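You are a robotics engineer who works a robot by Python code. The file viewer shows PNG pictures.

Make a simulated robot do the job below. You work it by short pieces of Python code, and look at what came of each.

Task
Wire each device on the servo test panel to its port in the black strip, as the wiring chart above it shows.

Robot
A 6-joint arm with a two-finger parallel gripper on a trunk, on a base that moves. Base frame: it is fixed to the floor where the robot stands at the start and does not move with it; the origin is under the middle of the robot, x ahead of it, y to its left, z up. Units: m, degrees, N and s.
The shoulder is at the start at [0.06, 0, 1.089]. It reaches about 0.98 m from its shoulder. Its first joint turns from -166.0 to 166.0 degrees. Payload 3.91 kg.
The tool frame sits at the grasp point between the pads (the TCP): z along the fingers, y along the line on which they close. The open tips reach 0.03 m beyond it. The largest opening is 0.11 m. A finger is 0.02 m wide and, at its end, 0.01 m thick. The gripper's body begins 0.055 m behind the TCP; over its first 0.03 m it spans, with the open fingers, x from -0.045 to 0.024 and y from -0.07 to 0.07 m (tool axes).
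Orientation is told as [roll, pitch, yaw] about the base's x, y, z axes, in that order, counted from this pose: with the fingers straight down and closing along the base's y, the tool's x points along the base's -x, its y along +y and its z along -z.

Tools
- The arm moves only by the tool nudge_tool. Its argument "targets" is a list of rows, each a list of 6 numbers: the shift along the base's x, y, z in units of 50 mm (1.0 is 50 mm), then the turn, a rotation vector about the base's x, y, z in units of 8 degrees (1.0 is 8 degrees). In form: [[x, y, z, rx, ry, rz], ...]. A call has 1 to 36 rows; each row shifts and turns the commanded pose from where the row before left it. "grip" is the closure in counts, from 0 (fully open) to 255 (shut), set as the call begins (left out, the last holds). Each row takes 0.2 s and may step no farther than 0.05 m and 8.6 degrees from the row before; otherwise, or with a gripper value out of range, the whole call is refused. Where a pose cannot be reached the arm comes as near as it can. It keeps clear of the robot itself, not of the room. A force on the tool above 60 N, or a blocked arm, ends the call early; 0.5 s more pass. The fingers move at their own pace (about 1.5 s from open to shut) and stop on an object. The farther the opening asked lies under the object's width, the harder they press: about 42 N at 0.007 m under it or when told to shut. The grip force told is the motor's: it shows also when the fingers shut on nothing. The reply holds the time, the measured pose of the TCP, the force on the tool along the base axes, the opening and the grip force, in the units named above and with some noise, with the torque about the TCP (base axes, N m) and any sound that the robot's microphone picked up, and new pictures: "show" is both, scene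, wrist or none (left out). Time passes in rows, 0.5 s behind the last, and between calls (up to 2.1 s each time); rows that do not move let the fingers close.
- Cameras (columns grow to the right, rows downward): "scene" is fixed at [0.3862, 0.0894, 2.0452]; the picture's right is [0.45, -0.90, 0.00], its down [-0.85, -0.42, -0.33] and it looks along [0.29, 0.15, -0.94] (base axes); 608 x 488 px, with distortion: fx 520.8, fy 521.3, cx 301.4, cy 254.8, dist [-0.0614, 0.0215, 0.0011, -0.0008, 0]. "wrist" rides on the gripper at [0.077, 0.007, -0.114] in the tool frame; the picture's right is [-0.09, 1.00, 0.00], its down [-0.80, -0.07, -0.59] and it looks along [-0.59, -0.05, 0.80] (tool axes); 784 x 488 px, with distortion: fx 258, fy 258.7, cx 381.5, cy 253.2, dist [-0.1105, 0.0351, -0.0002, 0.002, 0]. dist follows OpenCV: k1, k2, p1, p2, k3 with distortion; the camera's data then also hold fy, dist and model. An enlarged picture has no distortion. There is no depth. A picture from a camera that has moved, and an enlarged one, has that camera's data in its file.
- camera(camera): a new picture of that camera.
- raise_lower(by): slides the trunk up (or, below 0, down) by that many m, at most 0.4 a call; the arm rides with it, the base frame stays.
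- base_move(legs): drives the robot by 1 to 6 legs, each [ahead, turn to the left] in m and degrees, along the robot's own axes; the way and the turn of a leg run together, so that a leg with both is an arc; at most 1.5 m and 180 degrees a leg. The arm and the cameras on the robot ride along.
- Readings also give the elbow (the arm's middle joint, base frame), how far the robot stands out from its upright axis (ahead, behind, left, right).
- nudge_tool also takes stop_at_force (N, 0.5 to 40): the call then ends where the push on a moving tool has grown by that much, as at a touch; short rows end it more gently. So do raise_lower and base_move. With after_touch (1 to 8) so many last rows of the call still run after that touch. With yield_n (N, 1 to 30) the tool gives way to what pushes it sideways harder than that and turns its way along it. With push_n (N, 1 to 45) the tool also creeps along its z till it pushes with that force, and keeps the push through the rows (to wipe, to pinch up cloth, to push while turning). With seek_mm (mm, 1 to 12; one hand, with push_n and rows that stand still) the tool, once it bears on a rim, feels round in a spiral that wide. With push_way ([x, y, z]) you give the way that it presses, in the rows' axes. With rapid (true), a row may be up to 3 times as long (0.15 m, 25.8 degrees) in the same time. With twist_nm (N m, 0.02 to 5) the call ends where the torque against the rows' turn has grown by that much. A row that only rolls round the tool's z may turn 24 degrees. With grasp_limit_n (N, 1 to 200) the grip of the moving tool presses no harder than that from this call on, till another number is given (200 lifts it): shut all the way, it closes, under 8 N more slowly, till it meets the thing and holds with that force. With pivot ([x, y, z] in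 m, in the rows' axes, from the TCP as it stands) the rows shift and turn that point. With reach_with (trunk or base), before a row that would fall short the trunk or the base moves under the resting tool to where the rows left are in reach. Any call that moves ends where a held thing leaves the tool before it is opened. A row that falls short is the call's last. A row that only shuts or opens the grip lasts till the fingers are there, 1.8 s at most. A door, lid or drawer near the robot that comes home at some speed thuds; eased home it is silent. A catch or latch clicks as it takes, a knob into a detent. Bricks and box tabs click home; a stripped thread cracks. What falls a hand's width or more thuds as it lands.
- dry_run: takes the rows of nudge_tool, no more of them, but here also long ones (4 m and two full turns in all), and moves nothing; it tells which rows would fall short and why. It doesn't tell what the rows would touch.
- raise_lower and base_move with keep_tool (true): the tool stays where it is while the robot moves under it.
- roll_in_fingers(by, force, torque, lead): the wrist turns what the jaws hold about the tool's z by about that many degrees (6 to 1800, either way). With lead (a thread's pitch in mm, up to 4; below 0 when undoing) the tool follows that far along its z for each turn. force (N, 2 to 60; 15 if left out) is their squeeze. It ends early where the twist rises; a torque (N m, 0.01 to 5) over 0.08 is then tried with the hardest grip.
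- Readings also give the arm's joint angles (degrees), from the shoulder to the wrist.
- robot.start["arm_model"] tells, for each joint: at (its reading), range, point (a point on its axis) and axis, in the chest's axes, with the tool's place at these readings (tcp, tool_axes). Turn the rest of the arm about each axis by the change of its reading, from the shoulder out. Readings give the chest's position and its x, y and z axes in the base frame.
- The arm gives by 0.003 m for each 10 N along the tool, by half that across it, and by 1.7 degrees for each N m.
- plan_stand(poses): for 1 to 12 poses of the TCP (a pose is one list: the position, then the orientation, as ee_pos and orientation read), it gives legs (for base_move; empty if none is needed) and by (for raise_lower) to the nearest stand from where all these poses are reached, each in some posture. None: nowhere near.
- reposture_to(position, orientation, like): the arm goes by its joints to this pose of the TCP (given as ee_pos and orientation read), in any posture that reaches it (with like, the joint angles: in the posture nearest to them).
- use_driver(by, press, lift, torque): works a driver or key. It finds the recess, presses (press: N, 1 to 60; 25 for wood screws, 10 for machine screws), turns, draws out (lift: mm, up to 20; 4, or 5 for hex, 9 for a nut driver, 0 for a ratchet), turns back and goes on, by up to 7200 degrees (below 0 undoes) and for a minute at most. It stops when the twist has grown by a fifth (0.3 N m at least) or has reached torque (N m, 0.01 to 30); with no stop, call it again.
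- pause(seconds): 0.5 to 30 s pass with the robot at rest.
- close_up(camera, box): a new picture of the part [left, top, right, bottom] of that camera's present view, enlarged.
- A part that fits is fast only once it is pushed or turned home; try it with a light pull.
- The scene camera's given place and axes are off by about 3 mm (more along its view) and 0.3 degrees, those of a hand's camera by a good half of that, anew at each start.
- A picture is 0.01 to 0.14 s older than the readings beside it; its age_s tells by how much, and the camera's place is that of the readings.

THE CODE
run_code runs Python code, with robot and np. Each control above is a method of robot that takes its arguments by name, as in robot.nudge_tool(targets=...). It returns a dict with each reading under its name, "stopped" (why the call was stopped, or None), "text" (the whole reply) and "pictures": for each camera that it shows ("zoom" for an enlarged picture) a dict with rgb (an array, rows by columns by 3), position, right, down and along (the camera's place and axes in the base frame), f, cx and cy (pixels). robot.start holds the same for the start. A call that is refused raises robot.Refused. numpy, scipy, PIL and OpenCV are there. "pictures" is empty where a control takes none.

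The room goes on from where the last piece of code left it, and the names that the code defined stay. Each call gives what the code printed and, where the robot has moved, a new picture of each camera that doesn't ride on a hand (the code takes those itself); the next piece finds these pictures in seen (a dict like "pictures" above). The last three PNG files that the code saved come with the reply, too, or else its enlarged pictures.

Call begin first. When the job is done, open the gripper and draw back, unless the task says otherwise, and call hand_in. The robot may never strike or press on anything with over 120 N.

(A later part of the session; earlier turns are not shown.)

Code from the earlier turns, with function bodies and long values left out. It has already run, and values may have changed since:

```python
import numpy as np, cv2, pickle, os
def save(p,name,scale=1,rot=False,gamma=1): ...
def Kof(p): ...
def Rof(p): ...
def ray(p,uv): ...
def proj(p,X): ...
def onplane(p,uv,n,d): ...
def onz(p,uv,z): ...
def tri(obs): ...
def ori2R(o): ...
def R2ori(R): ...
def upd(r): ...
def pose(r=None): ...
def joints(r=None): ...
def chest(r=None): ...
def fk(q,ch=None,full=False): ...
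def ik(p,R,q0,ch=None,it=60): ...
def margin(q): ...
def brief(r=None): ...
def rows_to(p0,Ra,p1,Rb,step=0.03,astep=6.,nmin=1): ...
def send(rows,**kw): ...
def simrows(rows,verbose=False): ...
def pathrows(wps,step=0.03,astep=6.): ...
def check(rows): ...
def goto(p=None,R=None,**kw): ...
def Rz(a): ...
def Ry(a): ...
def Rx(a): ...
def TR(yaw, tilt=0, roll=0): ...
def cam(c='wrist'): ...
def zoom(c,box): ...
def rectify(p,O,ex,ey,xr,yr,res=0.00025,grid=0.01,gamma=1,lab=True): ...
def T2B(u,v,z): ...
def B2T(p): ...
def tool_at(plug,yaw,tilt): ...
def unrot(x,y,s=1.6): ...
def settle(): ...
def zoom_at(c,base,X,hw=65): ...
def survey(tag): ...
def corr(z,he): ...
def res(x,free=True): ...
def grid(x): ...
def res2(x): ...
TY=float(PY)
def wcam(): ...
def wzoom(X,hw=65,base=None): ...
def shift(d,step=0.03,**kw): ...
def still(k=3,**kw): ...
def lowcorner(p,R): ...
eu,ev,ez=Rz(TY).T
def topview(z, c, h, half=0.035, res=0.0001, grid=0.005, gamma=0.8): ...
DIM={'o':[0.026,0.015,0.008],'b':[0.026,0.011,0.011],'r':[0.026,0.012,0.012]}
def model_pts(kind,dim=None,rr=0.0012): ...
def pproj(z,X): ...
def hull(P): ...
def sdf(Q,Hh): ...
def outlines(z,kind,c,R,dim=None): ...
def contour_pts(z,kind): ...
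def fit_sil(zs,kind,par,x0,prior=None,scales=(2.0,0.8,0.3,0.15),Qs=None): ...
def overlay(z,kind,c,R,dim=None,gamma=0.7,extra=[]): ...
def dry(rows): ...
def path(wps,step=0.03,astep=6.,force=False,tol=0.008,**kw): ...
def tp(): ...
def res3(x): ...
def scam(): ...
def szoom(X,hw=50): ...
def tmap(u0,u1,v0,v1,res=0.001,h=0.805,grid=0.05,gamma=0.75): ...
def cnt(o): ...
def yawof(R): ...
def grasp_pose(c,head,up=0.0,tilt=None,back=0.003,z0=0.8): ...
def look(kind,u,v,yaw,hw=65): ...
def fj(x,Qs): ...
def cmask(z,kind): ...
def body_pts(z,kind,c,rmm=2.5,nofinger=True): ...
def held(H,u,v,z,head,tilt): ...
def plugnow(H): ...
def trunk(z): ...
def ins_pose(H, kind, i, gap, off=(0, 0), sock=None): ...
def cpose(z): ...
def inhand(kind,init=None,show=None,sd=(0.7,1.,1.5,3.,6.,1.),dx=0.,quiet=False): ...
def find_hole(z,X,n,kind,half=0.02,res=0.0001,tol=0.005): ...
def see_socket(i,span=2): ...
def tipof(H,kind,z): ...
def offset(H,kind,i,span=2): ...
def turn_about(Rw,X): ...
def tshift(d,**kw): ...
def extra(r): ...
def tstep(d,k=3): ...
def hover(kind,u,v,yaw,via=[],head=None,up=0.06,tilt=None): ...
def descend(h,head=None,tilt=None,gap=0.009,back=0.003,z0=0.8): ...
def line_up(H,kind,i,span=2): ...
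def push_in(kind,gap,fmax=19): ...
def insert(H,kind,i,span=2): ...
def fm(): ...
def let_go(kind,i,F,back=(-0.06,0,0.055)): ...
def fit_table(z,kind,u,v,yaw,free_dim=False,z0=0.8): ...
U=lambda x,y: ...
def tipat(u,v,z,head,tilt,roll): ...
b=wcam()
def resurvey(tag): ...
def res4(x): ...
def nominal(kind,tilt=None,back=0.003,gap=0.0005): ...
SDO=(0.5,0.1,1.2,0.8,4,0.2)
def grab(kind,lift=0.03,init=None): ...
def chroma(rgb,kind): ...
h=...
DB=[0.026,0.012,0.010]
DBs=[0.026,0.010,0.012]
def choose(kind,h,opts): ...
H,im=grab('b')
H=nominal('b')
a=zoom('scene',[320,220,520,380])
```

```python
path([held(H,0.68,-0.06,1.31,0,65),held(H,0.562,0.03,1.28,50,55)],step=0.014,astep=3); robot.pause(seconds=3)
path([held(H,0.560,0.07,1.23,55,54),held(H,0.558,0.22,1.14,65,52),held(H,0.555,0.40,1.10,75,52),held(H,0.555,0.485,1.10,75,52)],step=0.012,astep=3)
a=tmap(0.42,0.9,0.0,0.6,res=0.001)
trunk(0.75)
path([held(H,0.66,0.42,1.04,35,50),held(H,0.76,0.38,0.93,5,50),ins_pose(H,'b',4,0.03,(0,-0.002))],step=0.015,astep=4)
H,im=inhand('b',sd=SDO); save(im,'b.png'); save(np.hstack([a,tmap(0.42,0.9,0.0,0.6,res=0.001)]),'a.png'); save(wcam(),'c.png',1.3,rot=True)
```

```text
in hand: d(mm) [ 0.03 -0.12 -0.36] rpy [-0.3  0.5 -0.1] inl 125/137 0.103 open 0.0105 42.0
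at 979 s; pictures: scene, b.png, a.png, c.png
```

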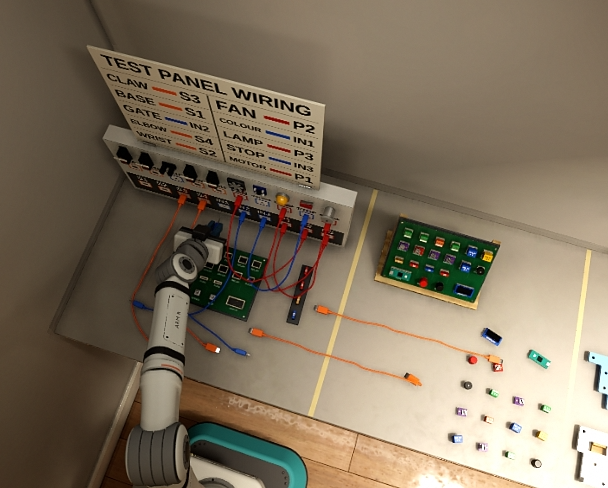

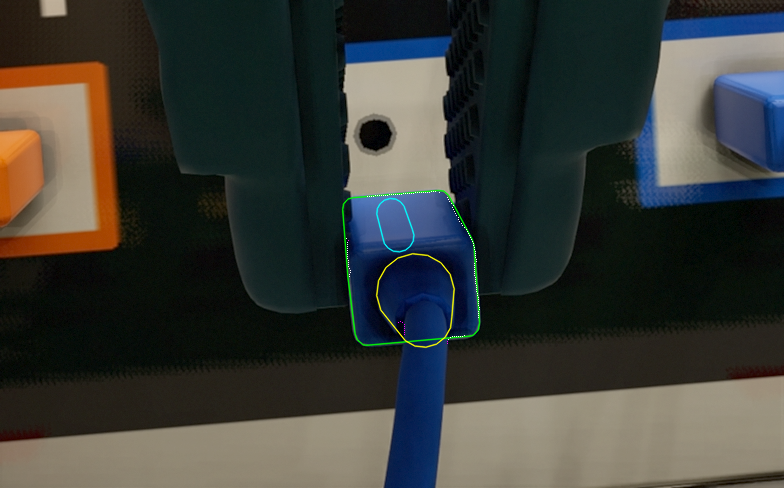

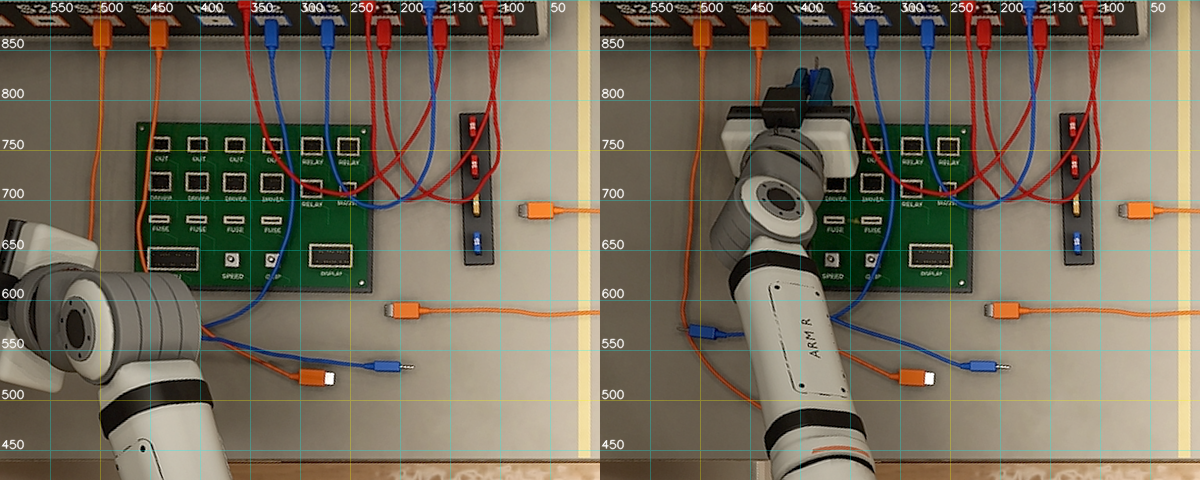

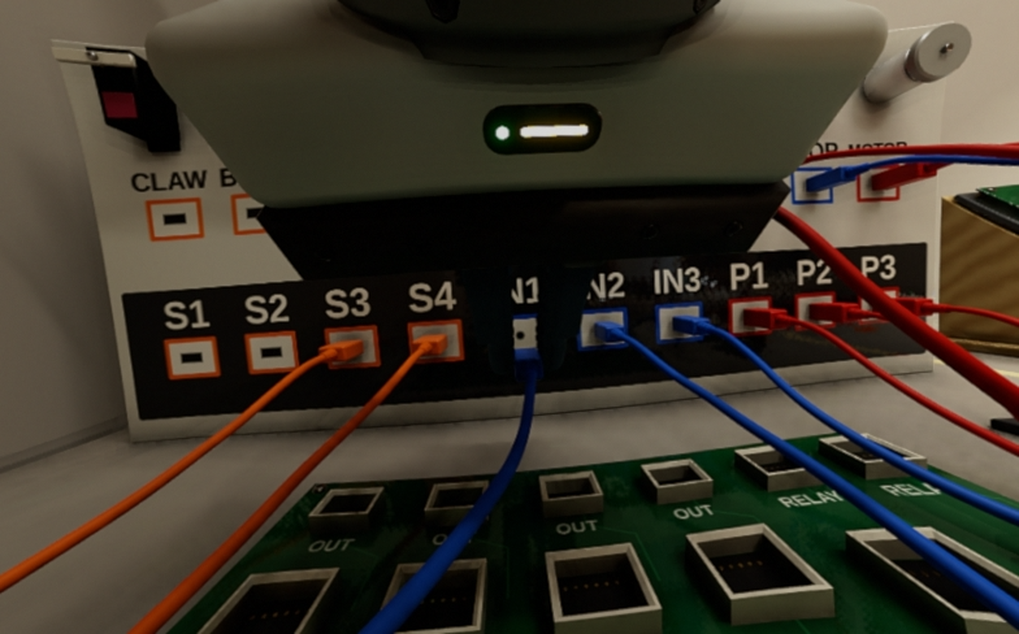

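```python
a=insert(H,'b',4,span=4)
path([(T2B(0.66,0.37,1.04),TR(TY-10,50)),(T2B(0.6,0.1,1.08),TR(TY-50,45))]); m=tmap(0.42,0.95,0.0,0.7,res=0.0007)
save(a,'a.png'); save(m,'b.png')
```

```text
socket - tip (mm) [29.78  0.19  5.  ] plug rpy [-0.4  0.4  0.1] [(4, [0.35, -0.54]), (1, [0.9, -0.56]), (0, [1.25, -0.61])]
socket - tip (mm) [12.74  0.21 -0.51] plug rpy [-0.3 -0.1  0. ] [(1, [-1.54, 1.34]), (0, [-1.75, 1.29])]
socket - tip (mm) [ 2.51 -0.3   0.35] plug rpy [-0.3  0.1  0.1] [(1, [1.18, -0.41]), (0, [1.75, -0.46])]
['heard: snap']
1:0.5 3:-0.1 5:2.6 7:2.6 9:2.8 11:3.1 13:6.0 15:8.0 17:7.8 19:8.1* 21:12.3 23:17.2 | F [-17.2   0.3  -3.3] est depth 17.3 snap True
pull [ 2.2  1.1 -1.2]
at 1009 s; pictures: scene, a.png, b.png
```

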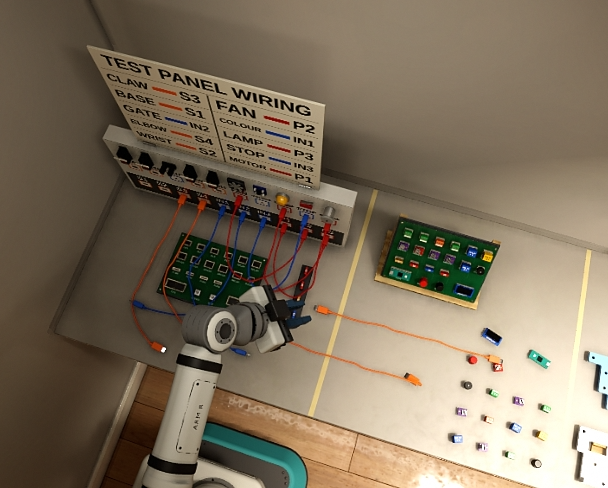

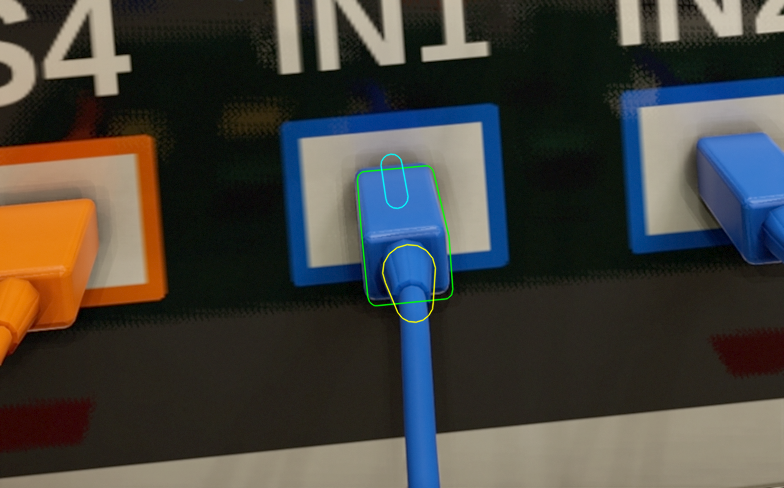

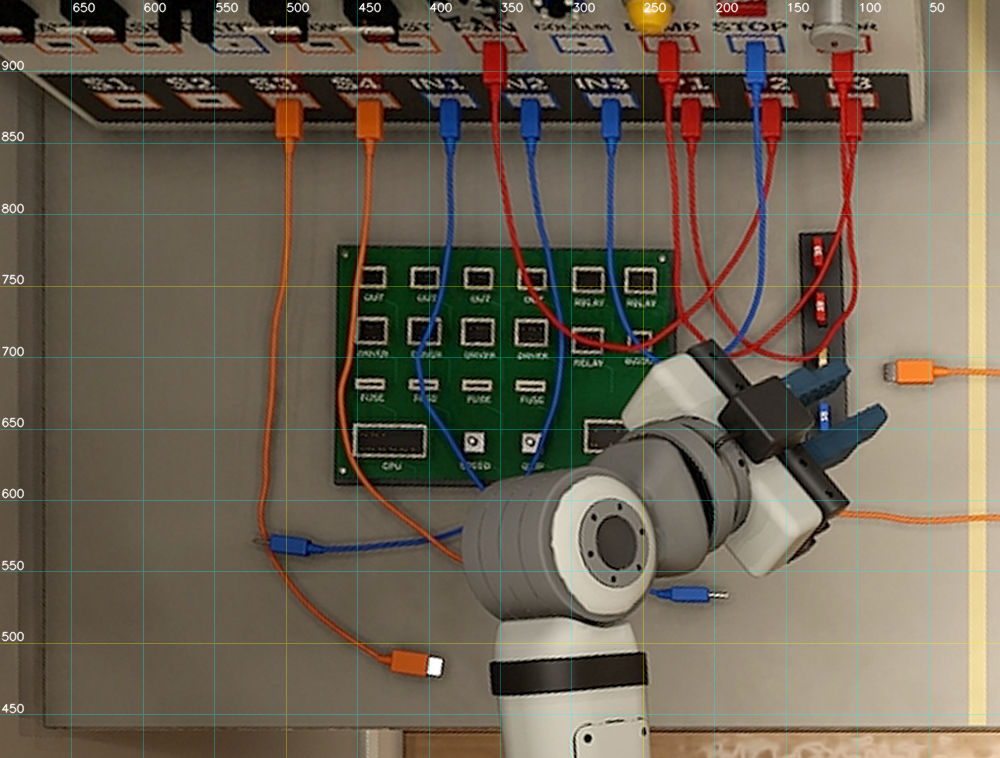

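```python
h=hover('b',0.534,0.217,-91,via=[(T2B(0.55,0.22,0.98),TR(TY-85,50))]); brief()
choose('b',h,[DB,DBs])
descend(h,gap=0.011); H,im=grab('b'); save(np.hstack([h['im'],im]),'a.png')
```

```text
plug [0.5314 0.2112 0.805 ] yaw -92.0 99 0.127
t 1012.4 p [0.4859, 0.3242, 0.8859] o [-0.3, -49.8, -81.3] F [0.0, -0.9, -0.8] T [-0.01, -0.01, 0.01] open 0.0279 0.0 q [-28.3   7.7 107.3 -42.   93.6 127.4] STOP: None
   | mean force: [0.14, 0.17, 0.19]
[0.026, 0.012, 0.01] 99 0.12737144019327815 [0.5314 0.2112 0.805 ]
[0.026, 0.01, 0.012] 181 0.1569079407812889 [0.5327 0.2148 0.806 ]
touch at 0.8009 F [0.2, -0.34, 0.73]
open 0.0087 F [-0.19, -0.1, 0.26]
<string>:21: RuntimeWarning: Mean of empty slice.
in hand: d(mm) [0. 0. 0.] rpy [0. 0. 0.] inl 0/0 nan open 0.0087 41.7
at 1021 s; pictures: scene, a.png
```

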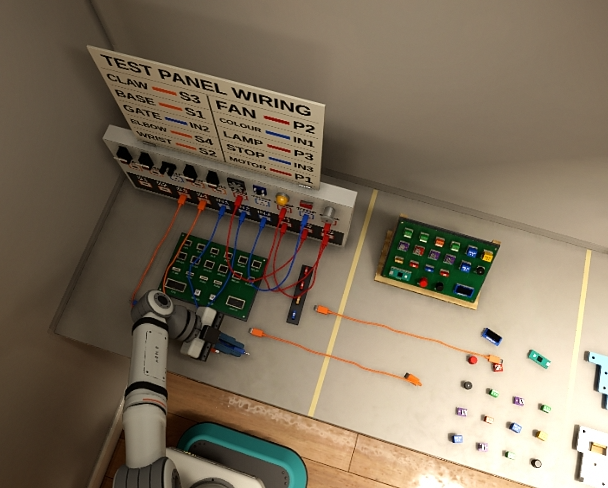

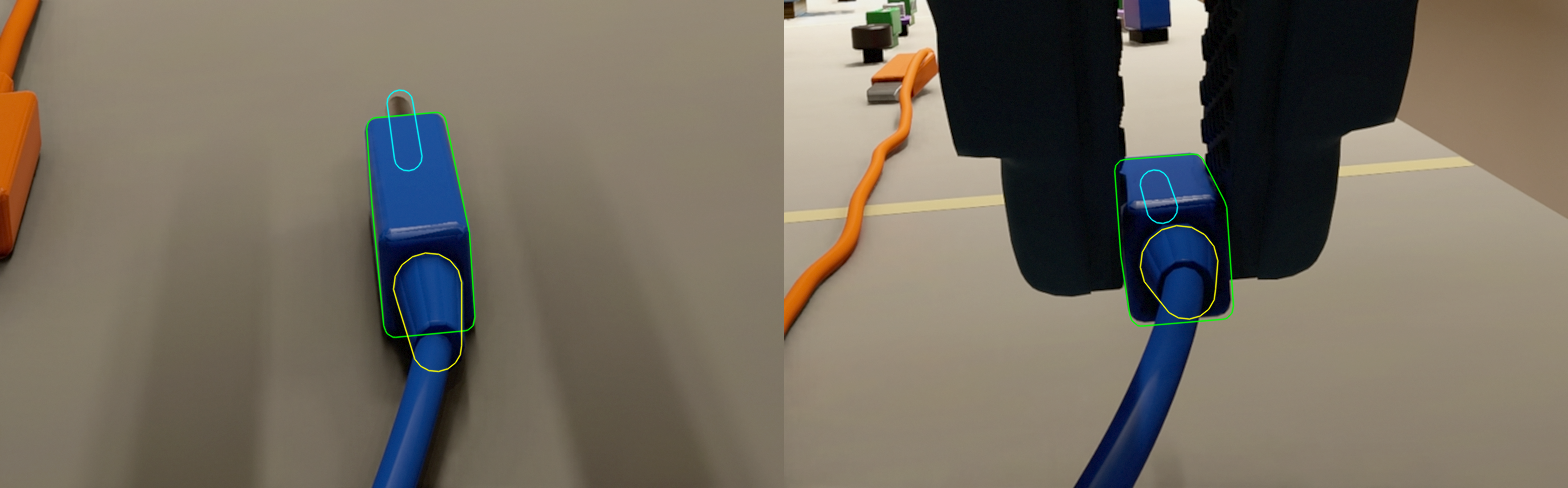

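```python
H=nominal('b')
path([held(H,0.545,0.25,0.90,-85,50),held(H,0.60,0.31,1.0,-60,50),held(H,0.68,0.30,1.07,-30,50)],step=0.012,astep=3); print(fm())
path([held(H,0.77,0.263,1.07,0,50)],step=0.012,astep=3); print(fm())
path([held(H,0.785,0.261,0.97,0,50),ins_pose(H,'b',16,0.03,(0,-0.003))],step=0.012,astep=3); print(fm())
H,im=inhand('b',sd=SDO); save(im,'b.png'); save(wcam(),'c.png',1.3,rot=True)
```

```text
[0.1 0.  0. ]
[ 0.3  0.3 -0.4]
[-0.3 -0.1 -0.1]
in hand: d(mm) [0.38 0.13 0.06] rpy [-0.   0.5 -0.1] inl 74/112 0.095 open 0.0087 42.5
at 1035 s; pictures: scene, b.png, c.png
```

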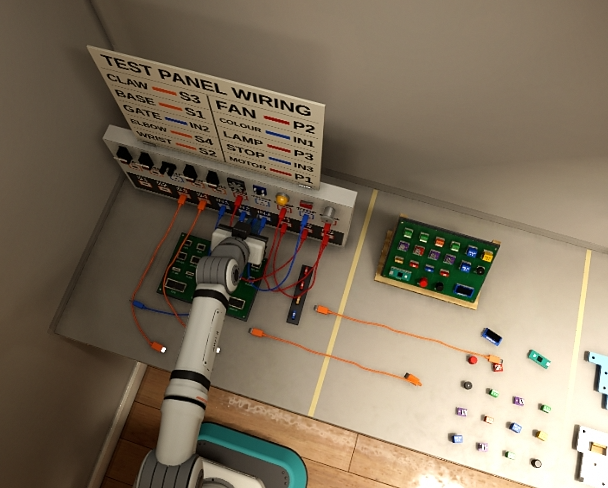

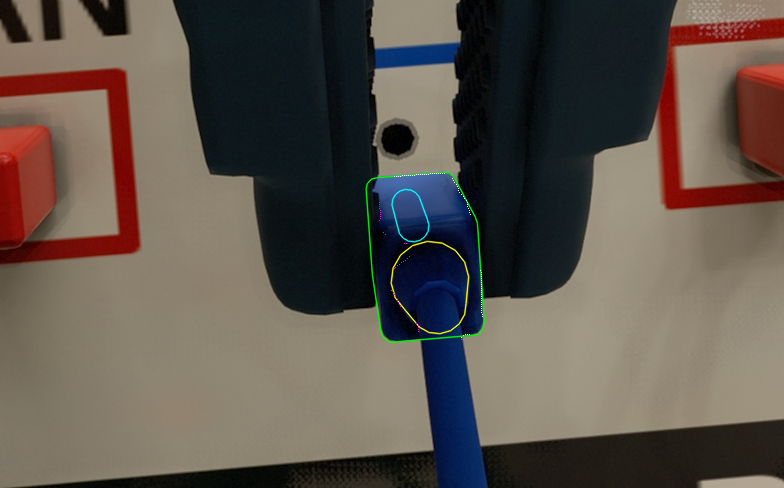

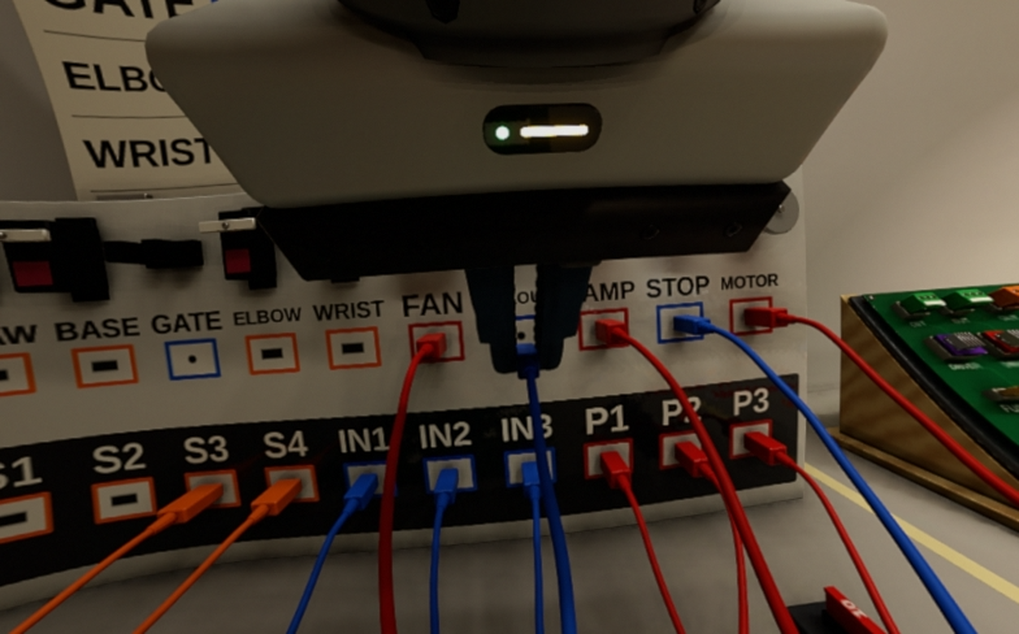

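```python
a=insert(H,'b',16,span=4); DIM['b']=DB
h=hover('o',0.522,0.284,-92,via=[(T2B(0.68,0.27,1.07),TR(TY-20,50)),(T2B(0.54,0.28,0.98),TR(TY-85,50))]); brief()
save(np.hstack([a,h['im']]),'a.png')
```

```text
socket - tip (mm) [29.41 -0.52  3.38] plug rpy [0.1 0.8 0.1] [(16, [-0.95, -0.6]), (14, [-0.36, -0.41]), (13, [-0.0, -0.41])]
socket - tip (mm) [11.97 -0.37 -0.1 ] plug rpy [-0.4  0.1  0.1] [(14, [0.65, -0.11]), (13, [0.79, -0.13]), (12, [1.17, -0.25])]
socket - tip (mm) [3.87 0.58 0.7 ] plug rpy [-0.3  0.2  0.1] [(14, [-0.11, -0.26]), (13, [0.04, -0.26]), (12, [0.41, -0.3])]
['heard: snap']
1:-0.5 3:1.0 5:1.9 7:2.7 9:4.2 11:6.7 13:9.5 15:8.3 17:10.0* 19:15.8 | F [-15.8   0.   -5.2] est depth 13.7 snap True
pull [ 2.1  0.4 -1.8]
plug [0.5214 0.2834 0.8045] yaw -93.3 192 0.143
t 1062.6 p [0.464, 0.3883, 0.8894] o [0.0, -50.0, -82.0] F [-0.7, 0.8, -0.3] T [-0.03, -0.03, 0.01] open 0.0318 0.1 q [-36.   11.2 102.6 -38.2  99.6 132.5] STOP: None
   | mean force: [-0.13, -0.11, 0.01]
at 1063 s; pictures: scene, a.png
```

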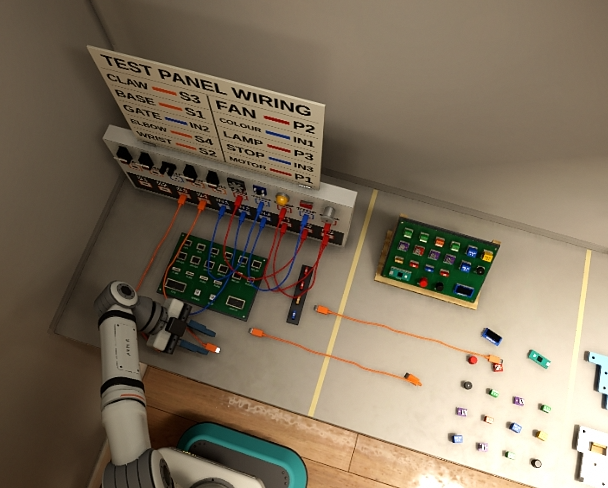

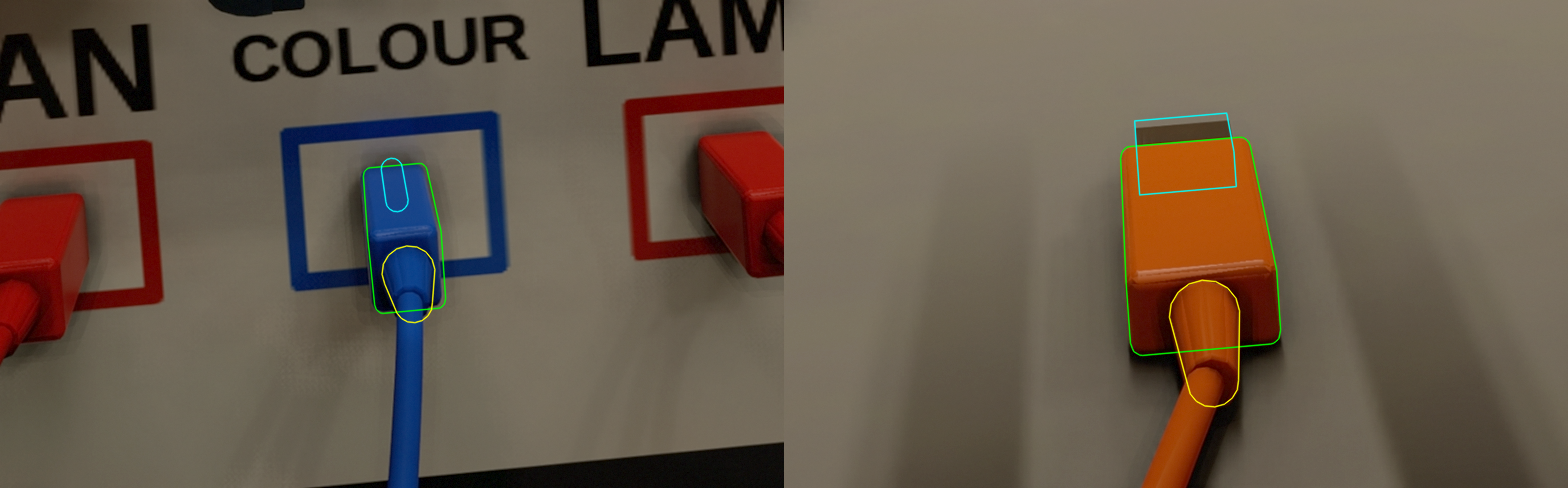

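```python
descend(h); H,im0=grab('o',lift=0.015); H=nominal('o')
path([held(H,0.545,0.33,0.90,-85,50),held(H,0.60,0.40,1.0,-55,50),held(H,0.68,0.42,1.07,-25,50)],step=0.012,astep=3); print(fm())
path([held(H,0.77,0.424,1.07,0,50)],step=0.012,astep=3); print(fm())
path([held(H,0.785,0.424,0.97,0,50),ins_pose(H,'o',13,0.03,(0,-0.003))],step=0.012,astep=3); print(fm())
H,im=inhand('o',sd=SDO); save(np.hstack([im0,im]),'b.png'); save(wcam(),'c.png',1.3,rot=True)
```

```text
touch at 0.8006 F [0.88, 0.81, 0.94]
open 0.0146 F [-0.17, 0.37, 0.4]
in hand: d(mm) [-0.75 -0.04 -0.29] rpy [ 0.4 -0.4  0.3] inl 173/196 0.078 open 0.0146 42.2
[ 0.1 -0.4 -0.1]
[-0.   0.2 -0.1]
[ 0.2 -0.1 -0.1]
in hand: d(mm) [-0.83 -0.04 -0.32] rpy [ 0.4 -0.4  0.2] inl 205/220 0.106 open 0.0146 42.2
at 1084 s; pictures: scene, b.png, c.png
```

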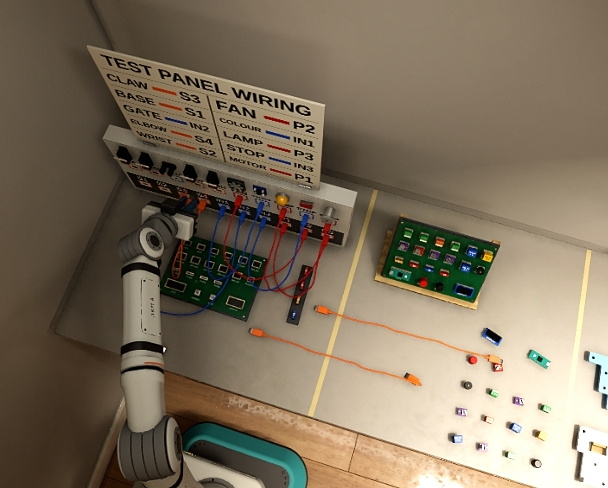

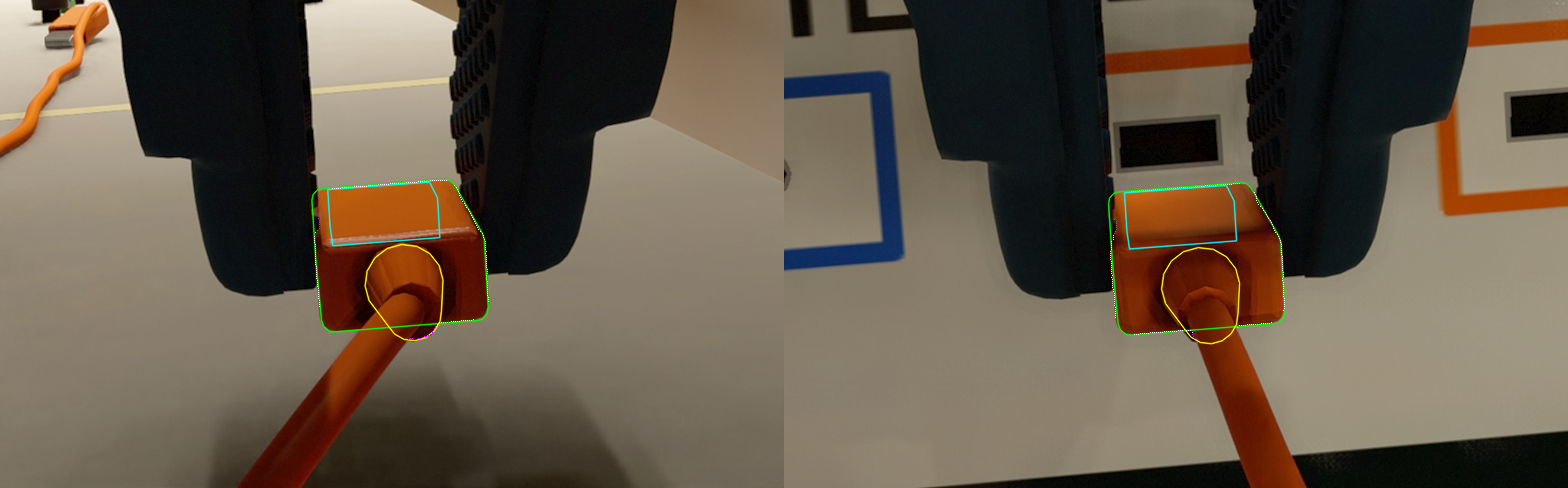

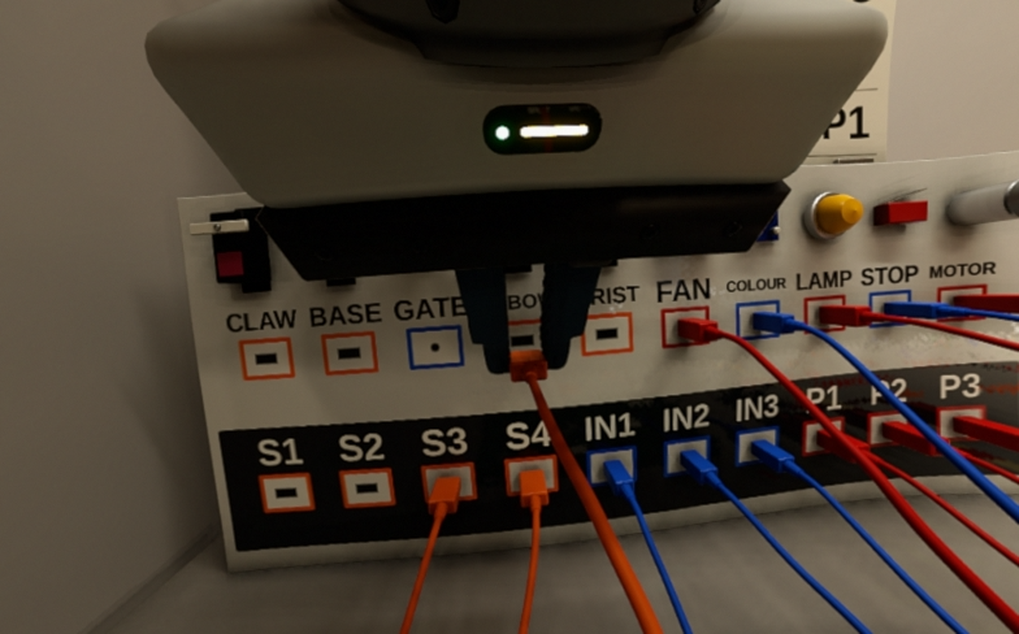

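```python
a=insert(H,'o',13,span=2)
h=hover('o',0.590,0.195,90,via=[(T2B(0.66,0.35,1.07),TR(TY+30,50)),(T2B(0.60,0.20,0.99),TR(TY+85,50))]); brief()
save(np.hstack([a,h['im']]),'a.png'); save(tmap(0.42,0.95,0.2,0.7,res=0.0007),'b.png')
```

```text
socket - tip (mm) [29.35 -0.83  2.62] plug rpy [ 0.4 -0.1  0.3] [(13, [0.53, -1.44]), (12, [0.44, -1.48]), (14, [0.71, -1.46])]
socket - tip (mm) [12.51  0.17  0.34] plug rpy [ 0.4 -0.2  0.3] [(12, [-0.57, 0.09]), (14, [-0.45, 0.14]), (11, [-0.62, 0.11])]
socket - tip (mm) [2.98 0.18 0.35] plug rpy [ 0.3 -0.2  0.4] [(12, [0.05, -0.95]), (14, [0.05, -0.76]), (11, [0.17, -1.07])]
['heard: snap']
1:0.1 3:1.6 5:1.7 7:4.1 9:6.8 11:9.6 13:8.2* 15:11.7 17:16.7 | F [-16.7  -1.5  -8. ] est depth 11.4 snap True
pull [ 3.3  1.2 -3. ]
plug [0.5883 0.193  0.8045] yaw 89.6 226 0.107
t 1112.9 p [0.5512, 0.2735, 0.8857] o [0.3, -50.2, 99.6] F [-0.5, -0.2, -0.5] T [0.03, 0.03, 0.01] open 0.0315 0.0 q [  20.4   12.3  101.6   45.8   89.5 -121.2] STOP: None
   | mean force: [0.16, 0.3, 0.08]
at 1113 s; pictures: scene, a.png, b.png
```

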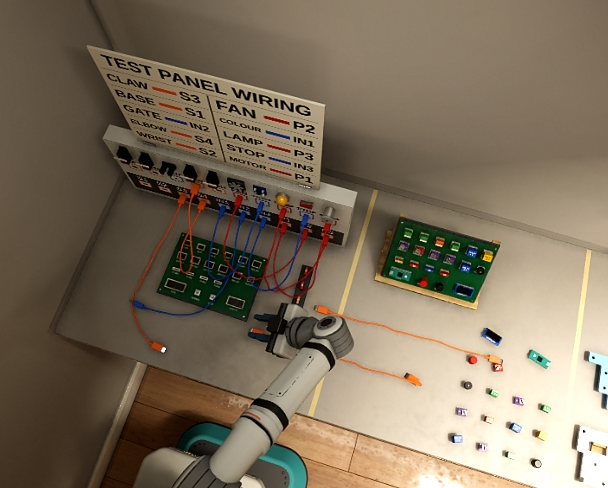

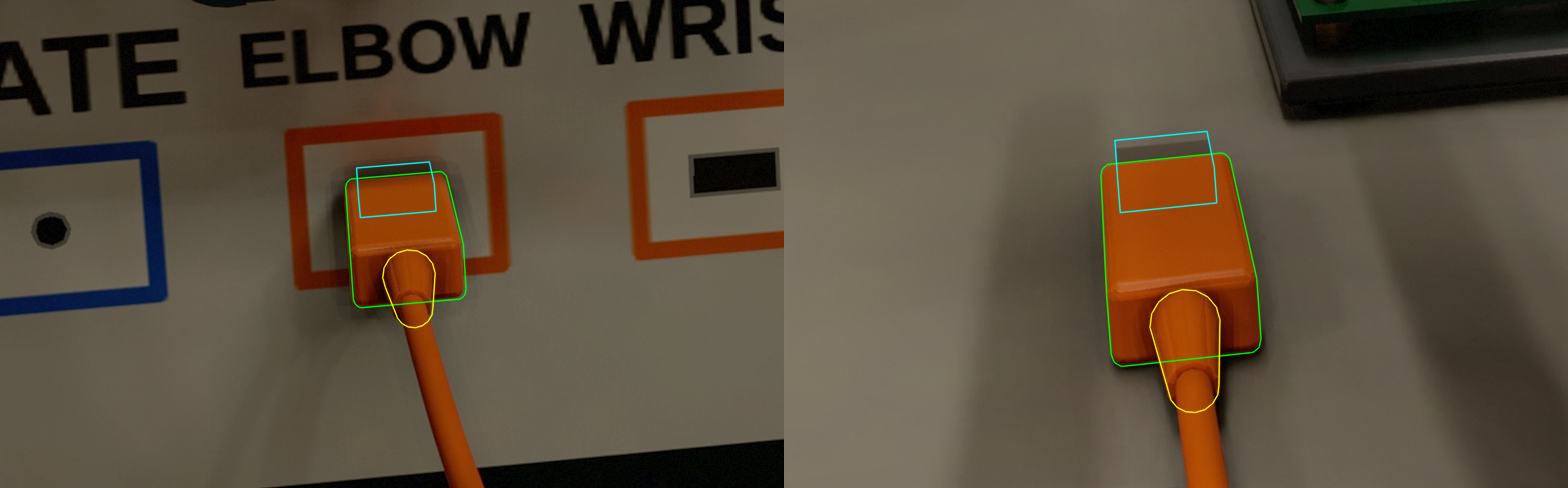

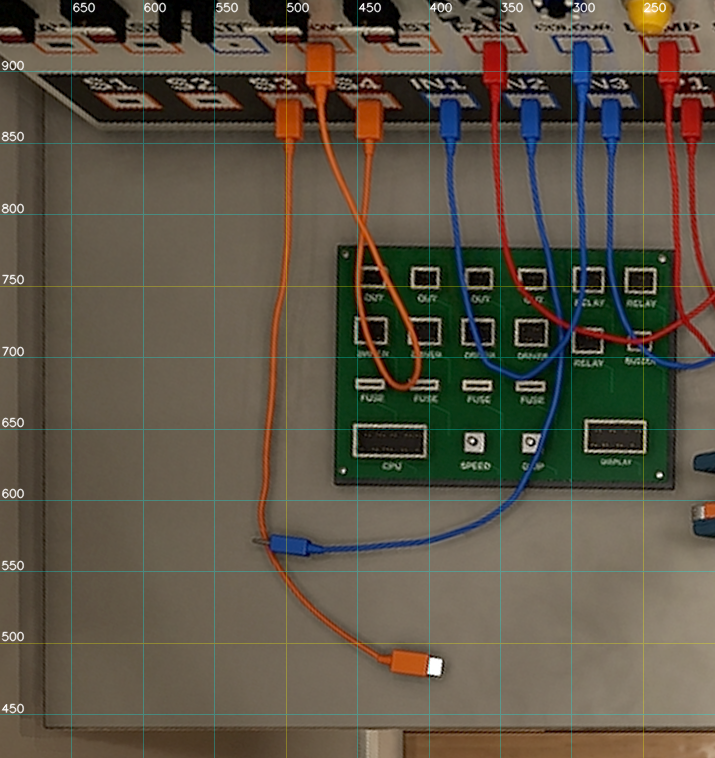

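```python
descend(h); H,im0=grab('o')
path([held(H,0.57,0.24,0.90,90,50),held(H,0.535,0.36,0.94,90,50)],step=0.012,astep=4)
save(im0,'b.png'); save(tmap(0.48,0.68,-0.25,0.1,res=0.0004,grid=0),'a.png')
```

```text
touch at 0.7999 F [0.32, 0.18, 0.73]
open 0.0147 F [0.2, 0.09, 0.15]
in hand: d(mm) [0.33 0.1  0.32] rpy [0.5 0.9 0. ] inl 142/150 0.055 open 0.0147 41.8
at 1126 s; pictures: scene, b.png, a.png
```

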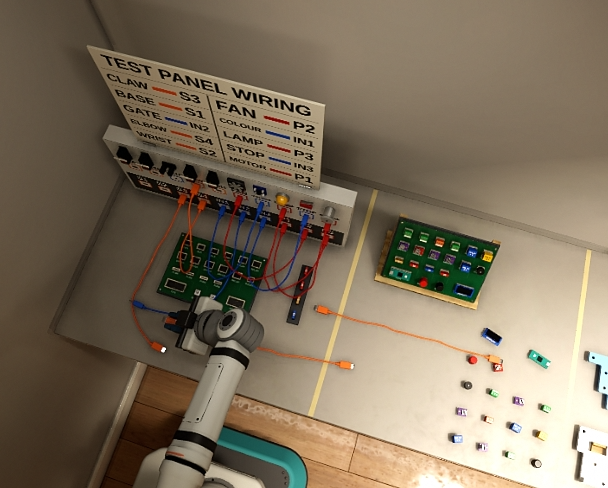

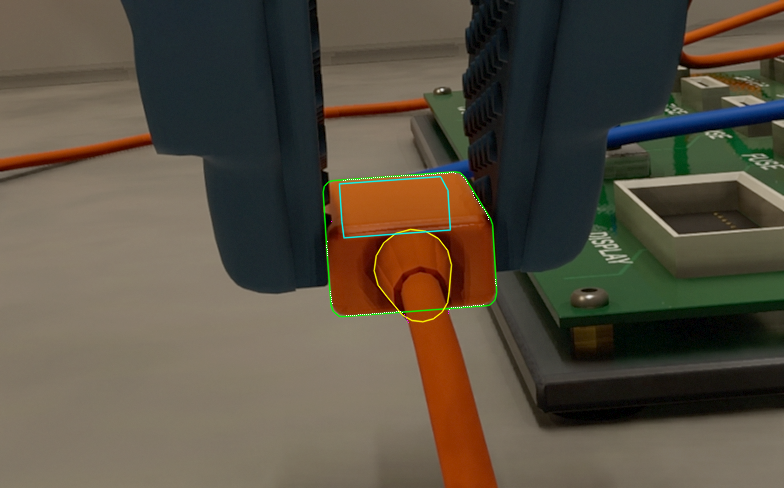

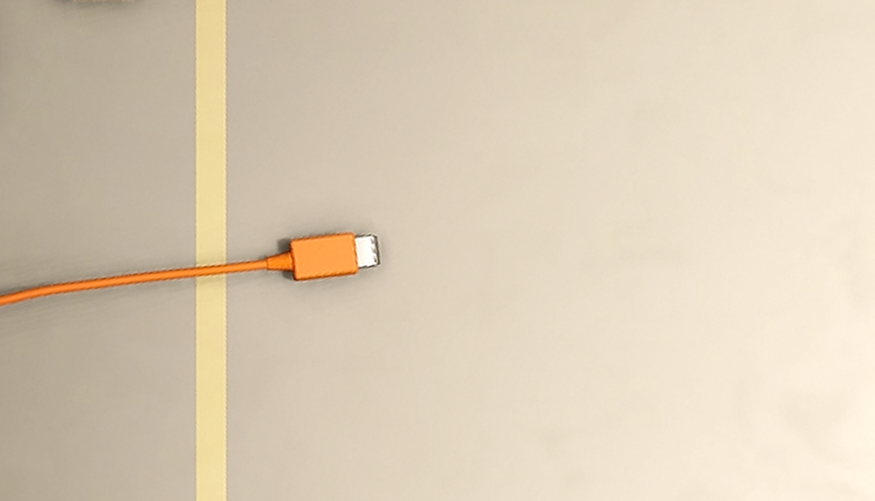

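```python
path([held(H,0.522,0.50,1.05,90,50),held(H,0.527,0.58,1.155,85,54)],step=0.014,astep=4)
a=tmap(0.42,0.9,0.1,0.7,res=0.001)
path([held(H,0.65,0.55,1.07,45,50),held(H,0.76,0.535,0.93,5,50),ins_pose(H,'o',1,0.03,(0,-0.002))],step=0.015,astep=4)
H,im=inhand('o',sd=SDO); save(im,'b.png'); save(np.hstack([a,tmap(0.42,0.9,0.1,0.7,res=0.001)]),'a.png')
```

```text
in hand: d(mm) [0.13 0.09 0.27] rpy [0.3 0.8 0.1] inl 140/148 0.079 open 0.0147 41.8
at 1139 s; pictures: scene, b.png, a.png
```

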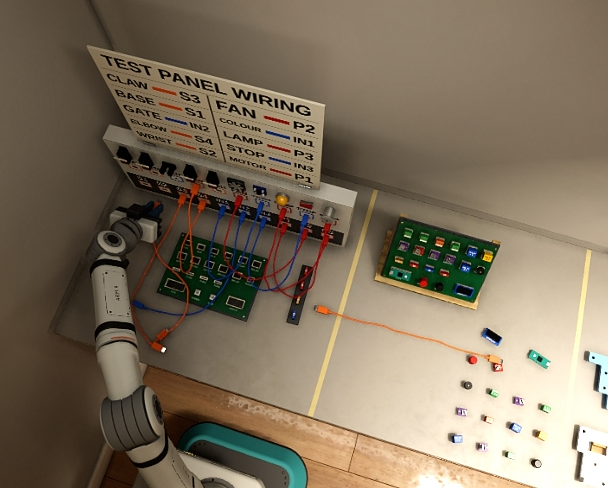

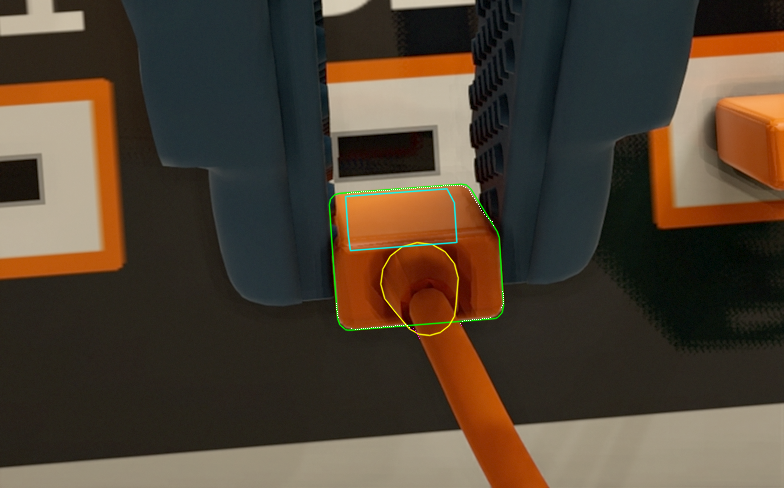

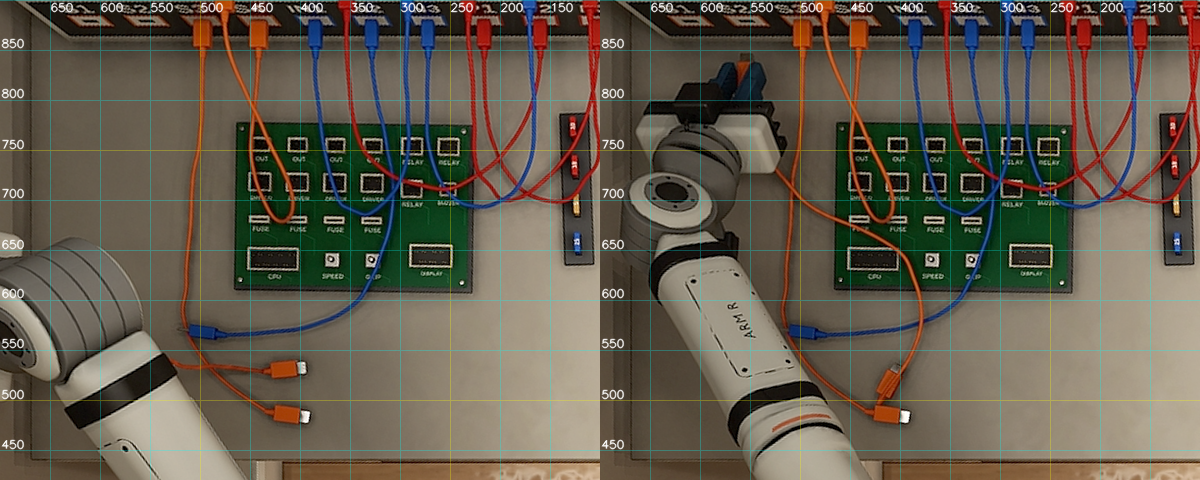

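```python
a=insert(H,'o',1,span=3)
path([(T2B(0.66,0.47,1.04),TR(TY,45)),(T2B(0.56,0.40,0.95),TR(TY-20,15))]); settle()
z=wzoom(T2B(0.515,0.41,0.805),hw=90); save(z,'b.png',1.2,rot=True,gamma=0.7); save(a,'a.png'); save(wcam(),'c.png',1.3,rot=True,gamma=0.8)
```

```text
socket - tip (mm) [30.49 -0.34  2.12] plug rpy [-0. -0.  0.] [(1, [-0.39, -0.63]), (0, [-0.39, -0.6])]
socket - tip (mm) [10.44  0.45 -0.14] plug rpy [-0.   0.1  0.1] [(0, [0.1, -0.77])]
socket - tip (mm) [ 3.69 -0.01  0.29] plug rpy [-0. -0.  0.] [(0, [-0.8, -0.21])]
['heard: snap']
1:0.5 3:2.6 5:4.2 7:7.1 9:10.0 11:8.2 13:9.2* 15:14.7 | F [-14.7   0.1  -1.1] est depth 10.1 snap True
pull [2.1 1.1 1. ]
at 1163 s; pictures: scene, b.png, a.png, c.png
```

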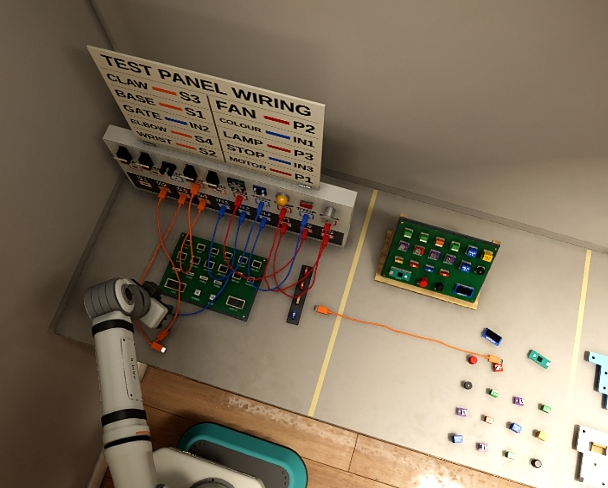

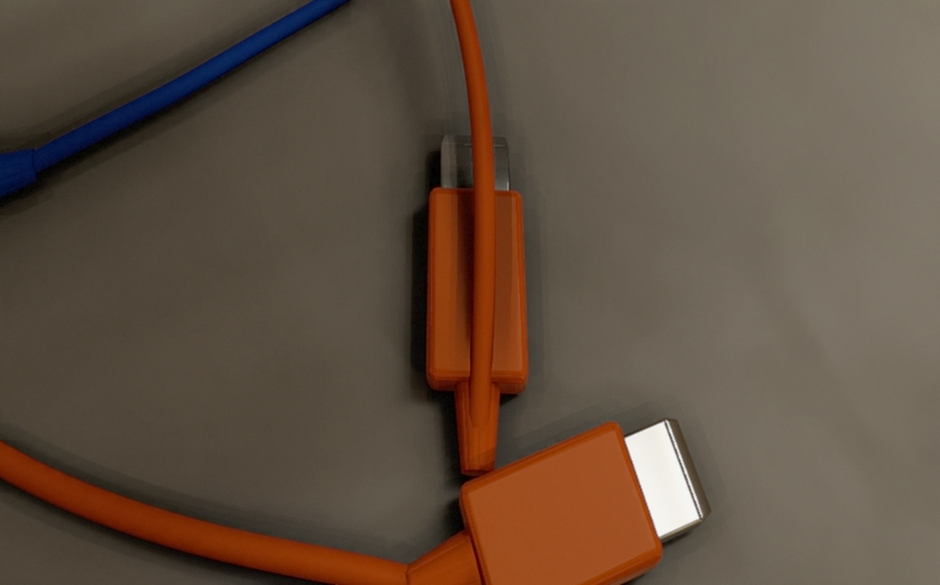

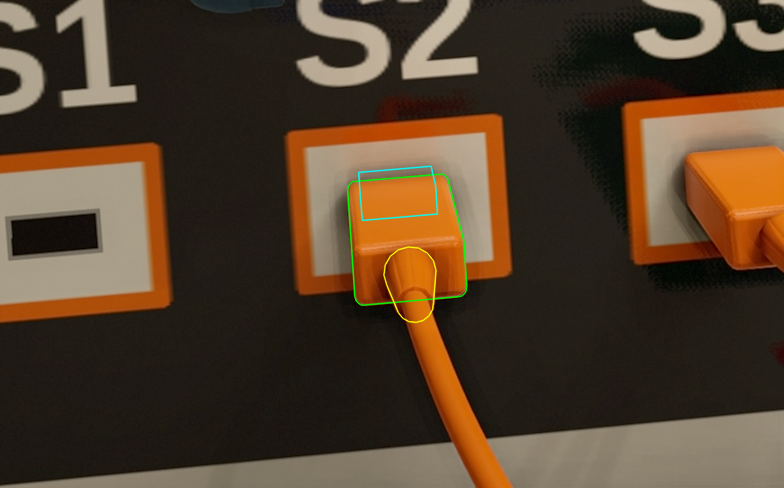

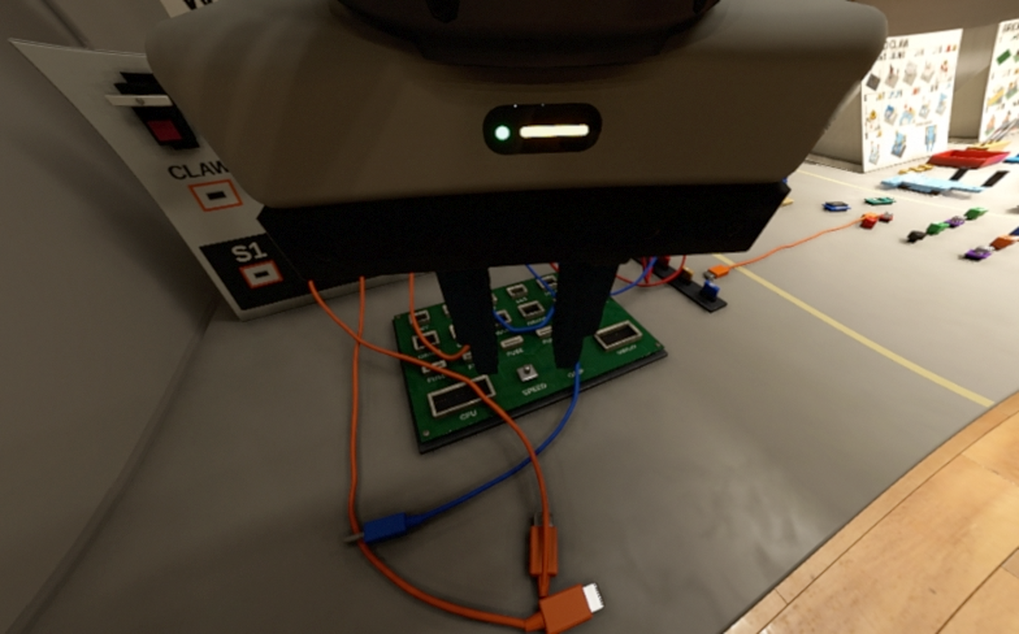

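```python
z=wzoom(T2B(0.55,0.42,0.805),hw=150)
im=rectify(z,T2B(0,0,0.807),-ev,-eu,(-0.54,-0.33),(-0.63,-0.47),res=0.0002,grid=0.01,gamma=0.7); save(im,'a.png')
```

```text
at 1163 s; pictures: a.png
```

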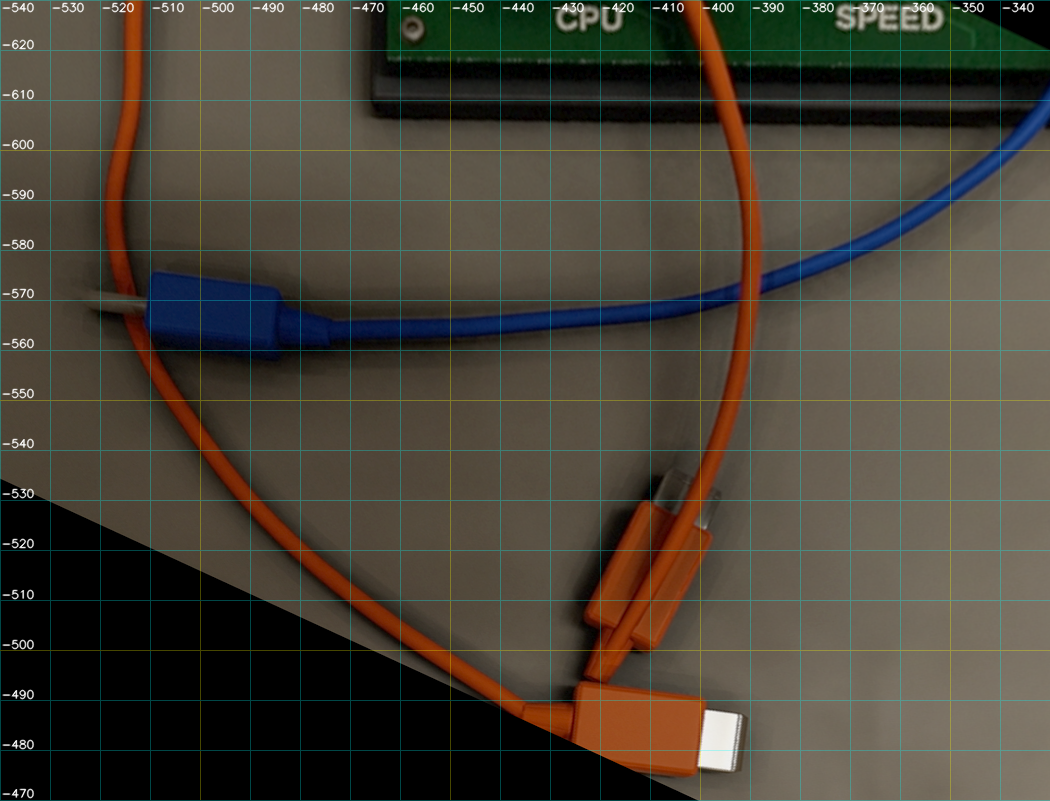

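```python
path([tipat(0.553,0.395,0.86,-12,0,0)],grip=cnt(0.022)); settle()
path([tipat(0.553,0.395,0.8065,-12,0,0)],step=0.005,stop_at_force=4); settle(); p,R=pose(); a=wzoom(p+R[:,2]*0.028,hw=90)
still(1,grip=255); r=still(3); print(r['opening'])
path([tipat(0.555,0.40,0.87,-12,0,0),tipat(0.555,0.41,0.925,-12,0,0)],step=0.008); print(fm()); p,R=pose(); b=wzoom(p+R[:,2]*0.07,hw=130)
save(np.hstack([a['rgb'][::-1,::-1],b['rgb'][::-1,::-1]]),'a.png',gamma=0.7); save(wcam(),'b.png',1.3,rot=True,gamma=0.8)
```

```text
0.0019
[ 0.2  0.4 -0.1]
at 1173 s; pictures: scene, a.png, b.png
```

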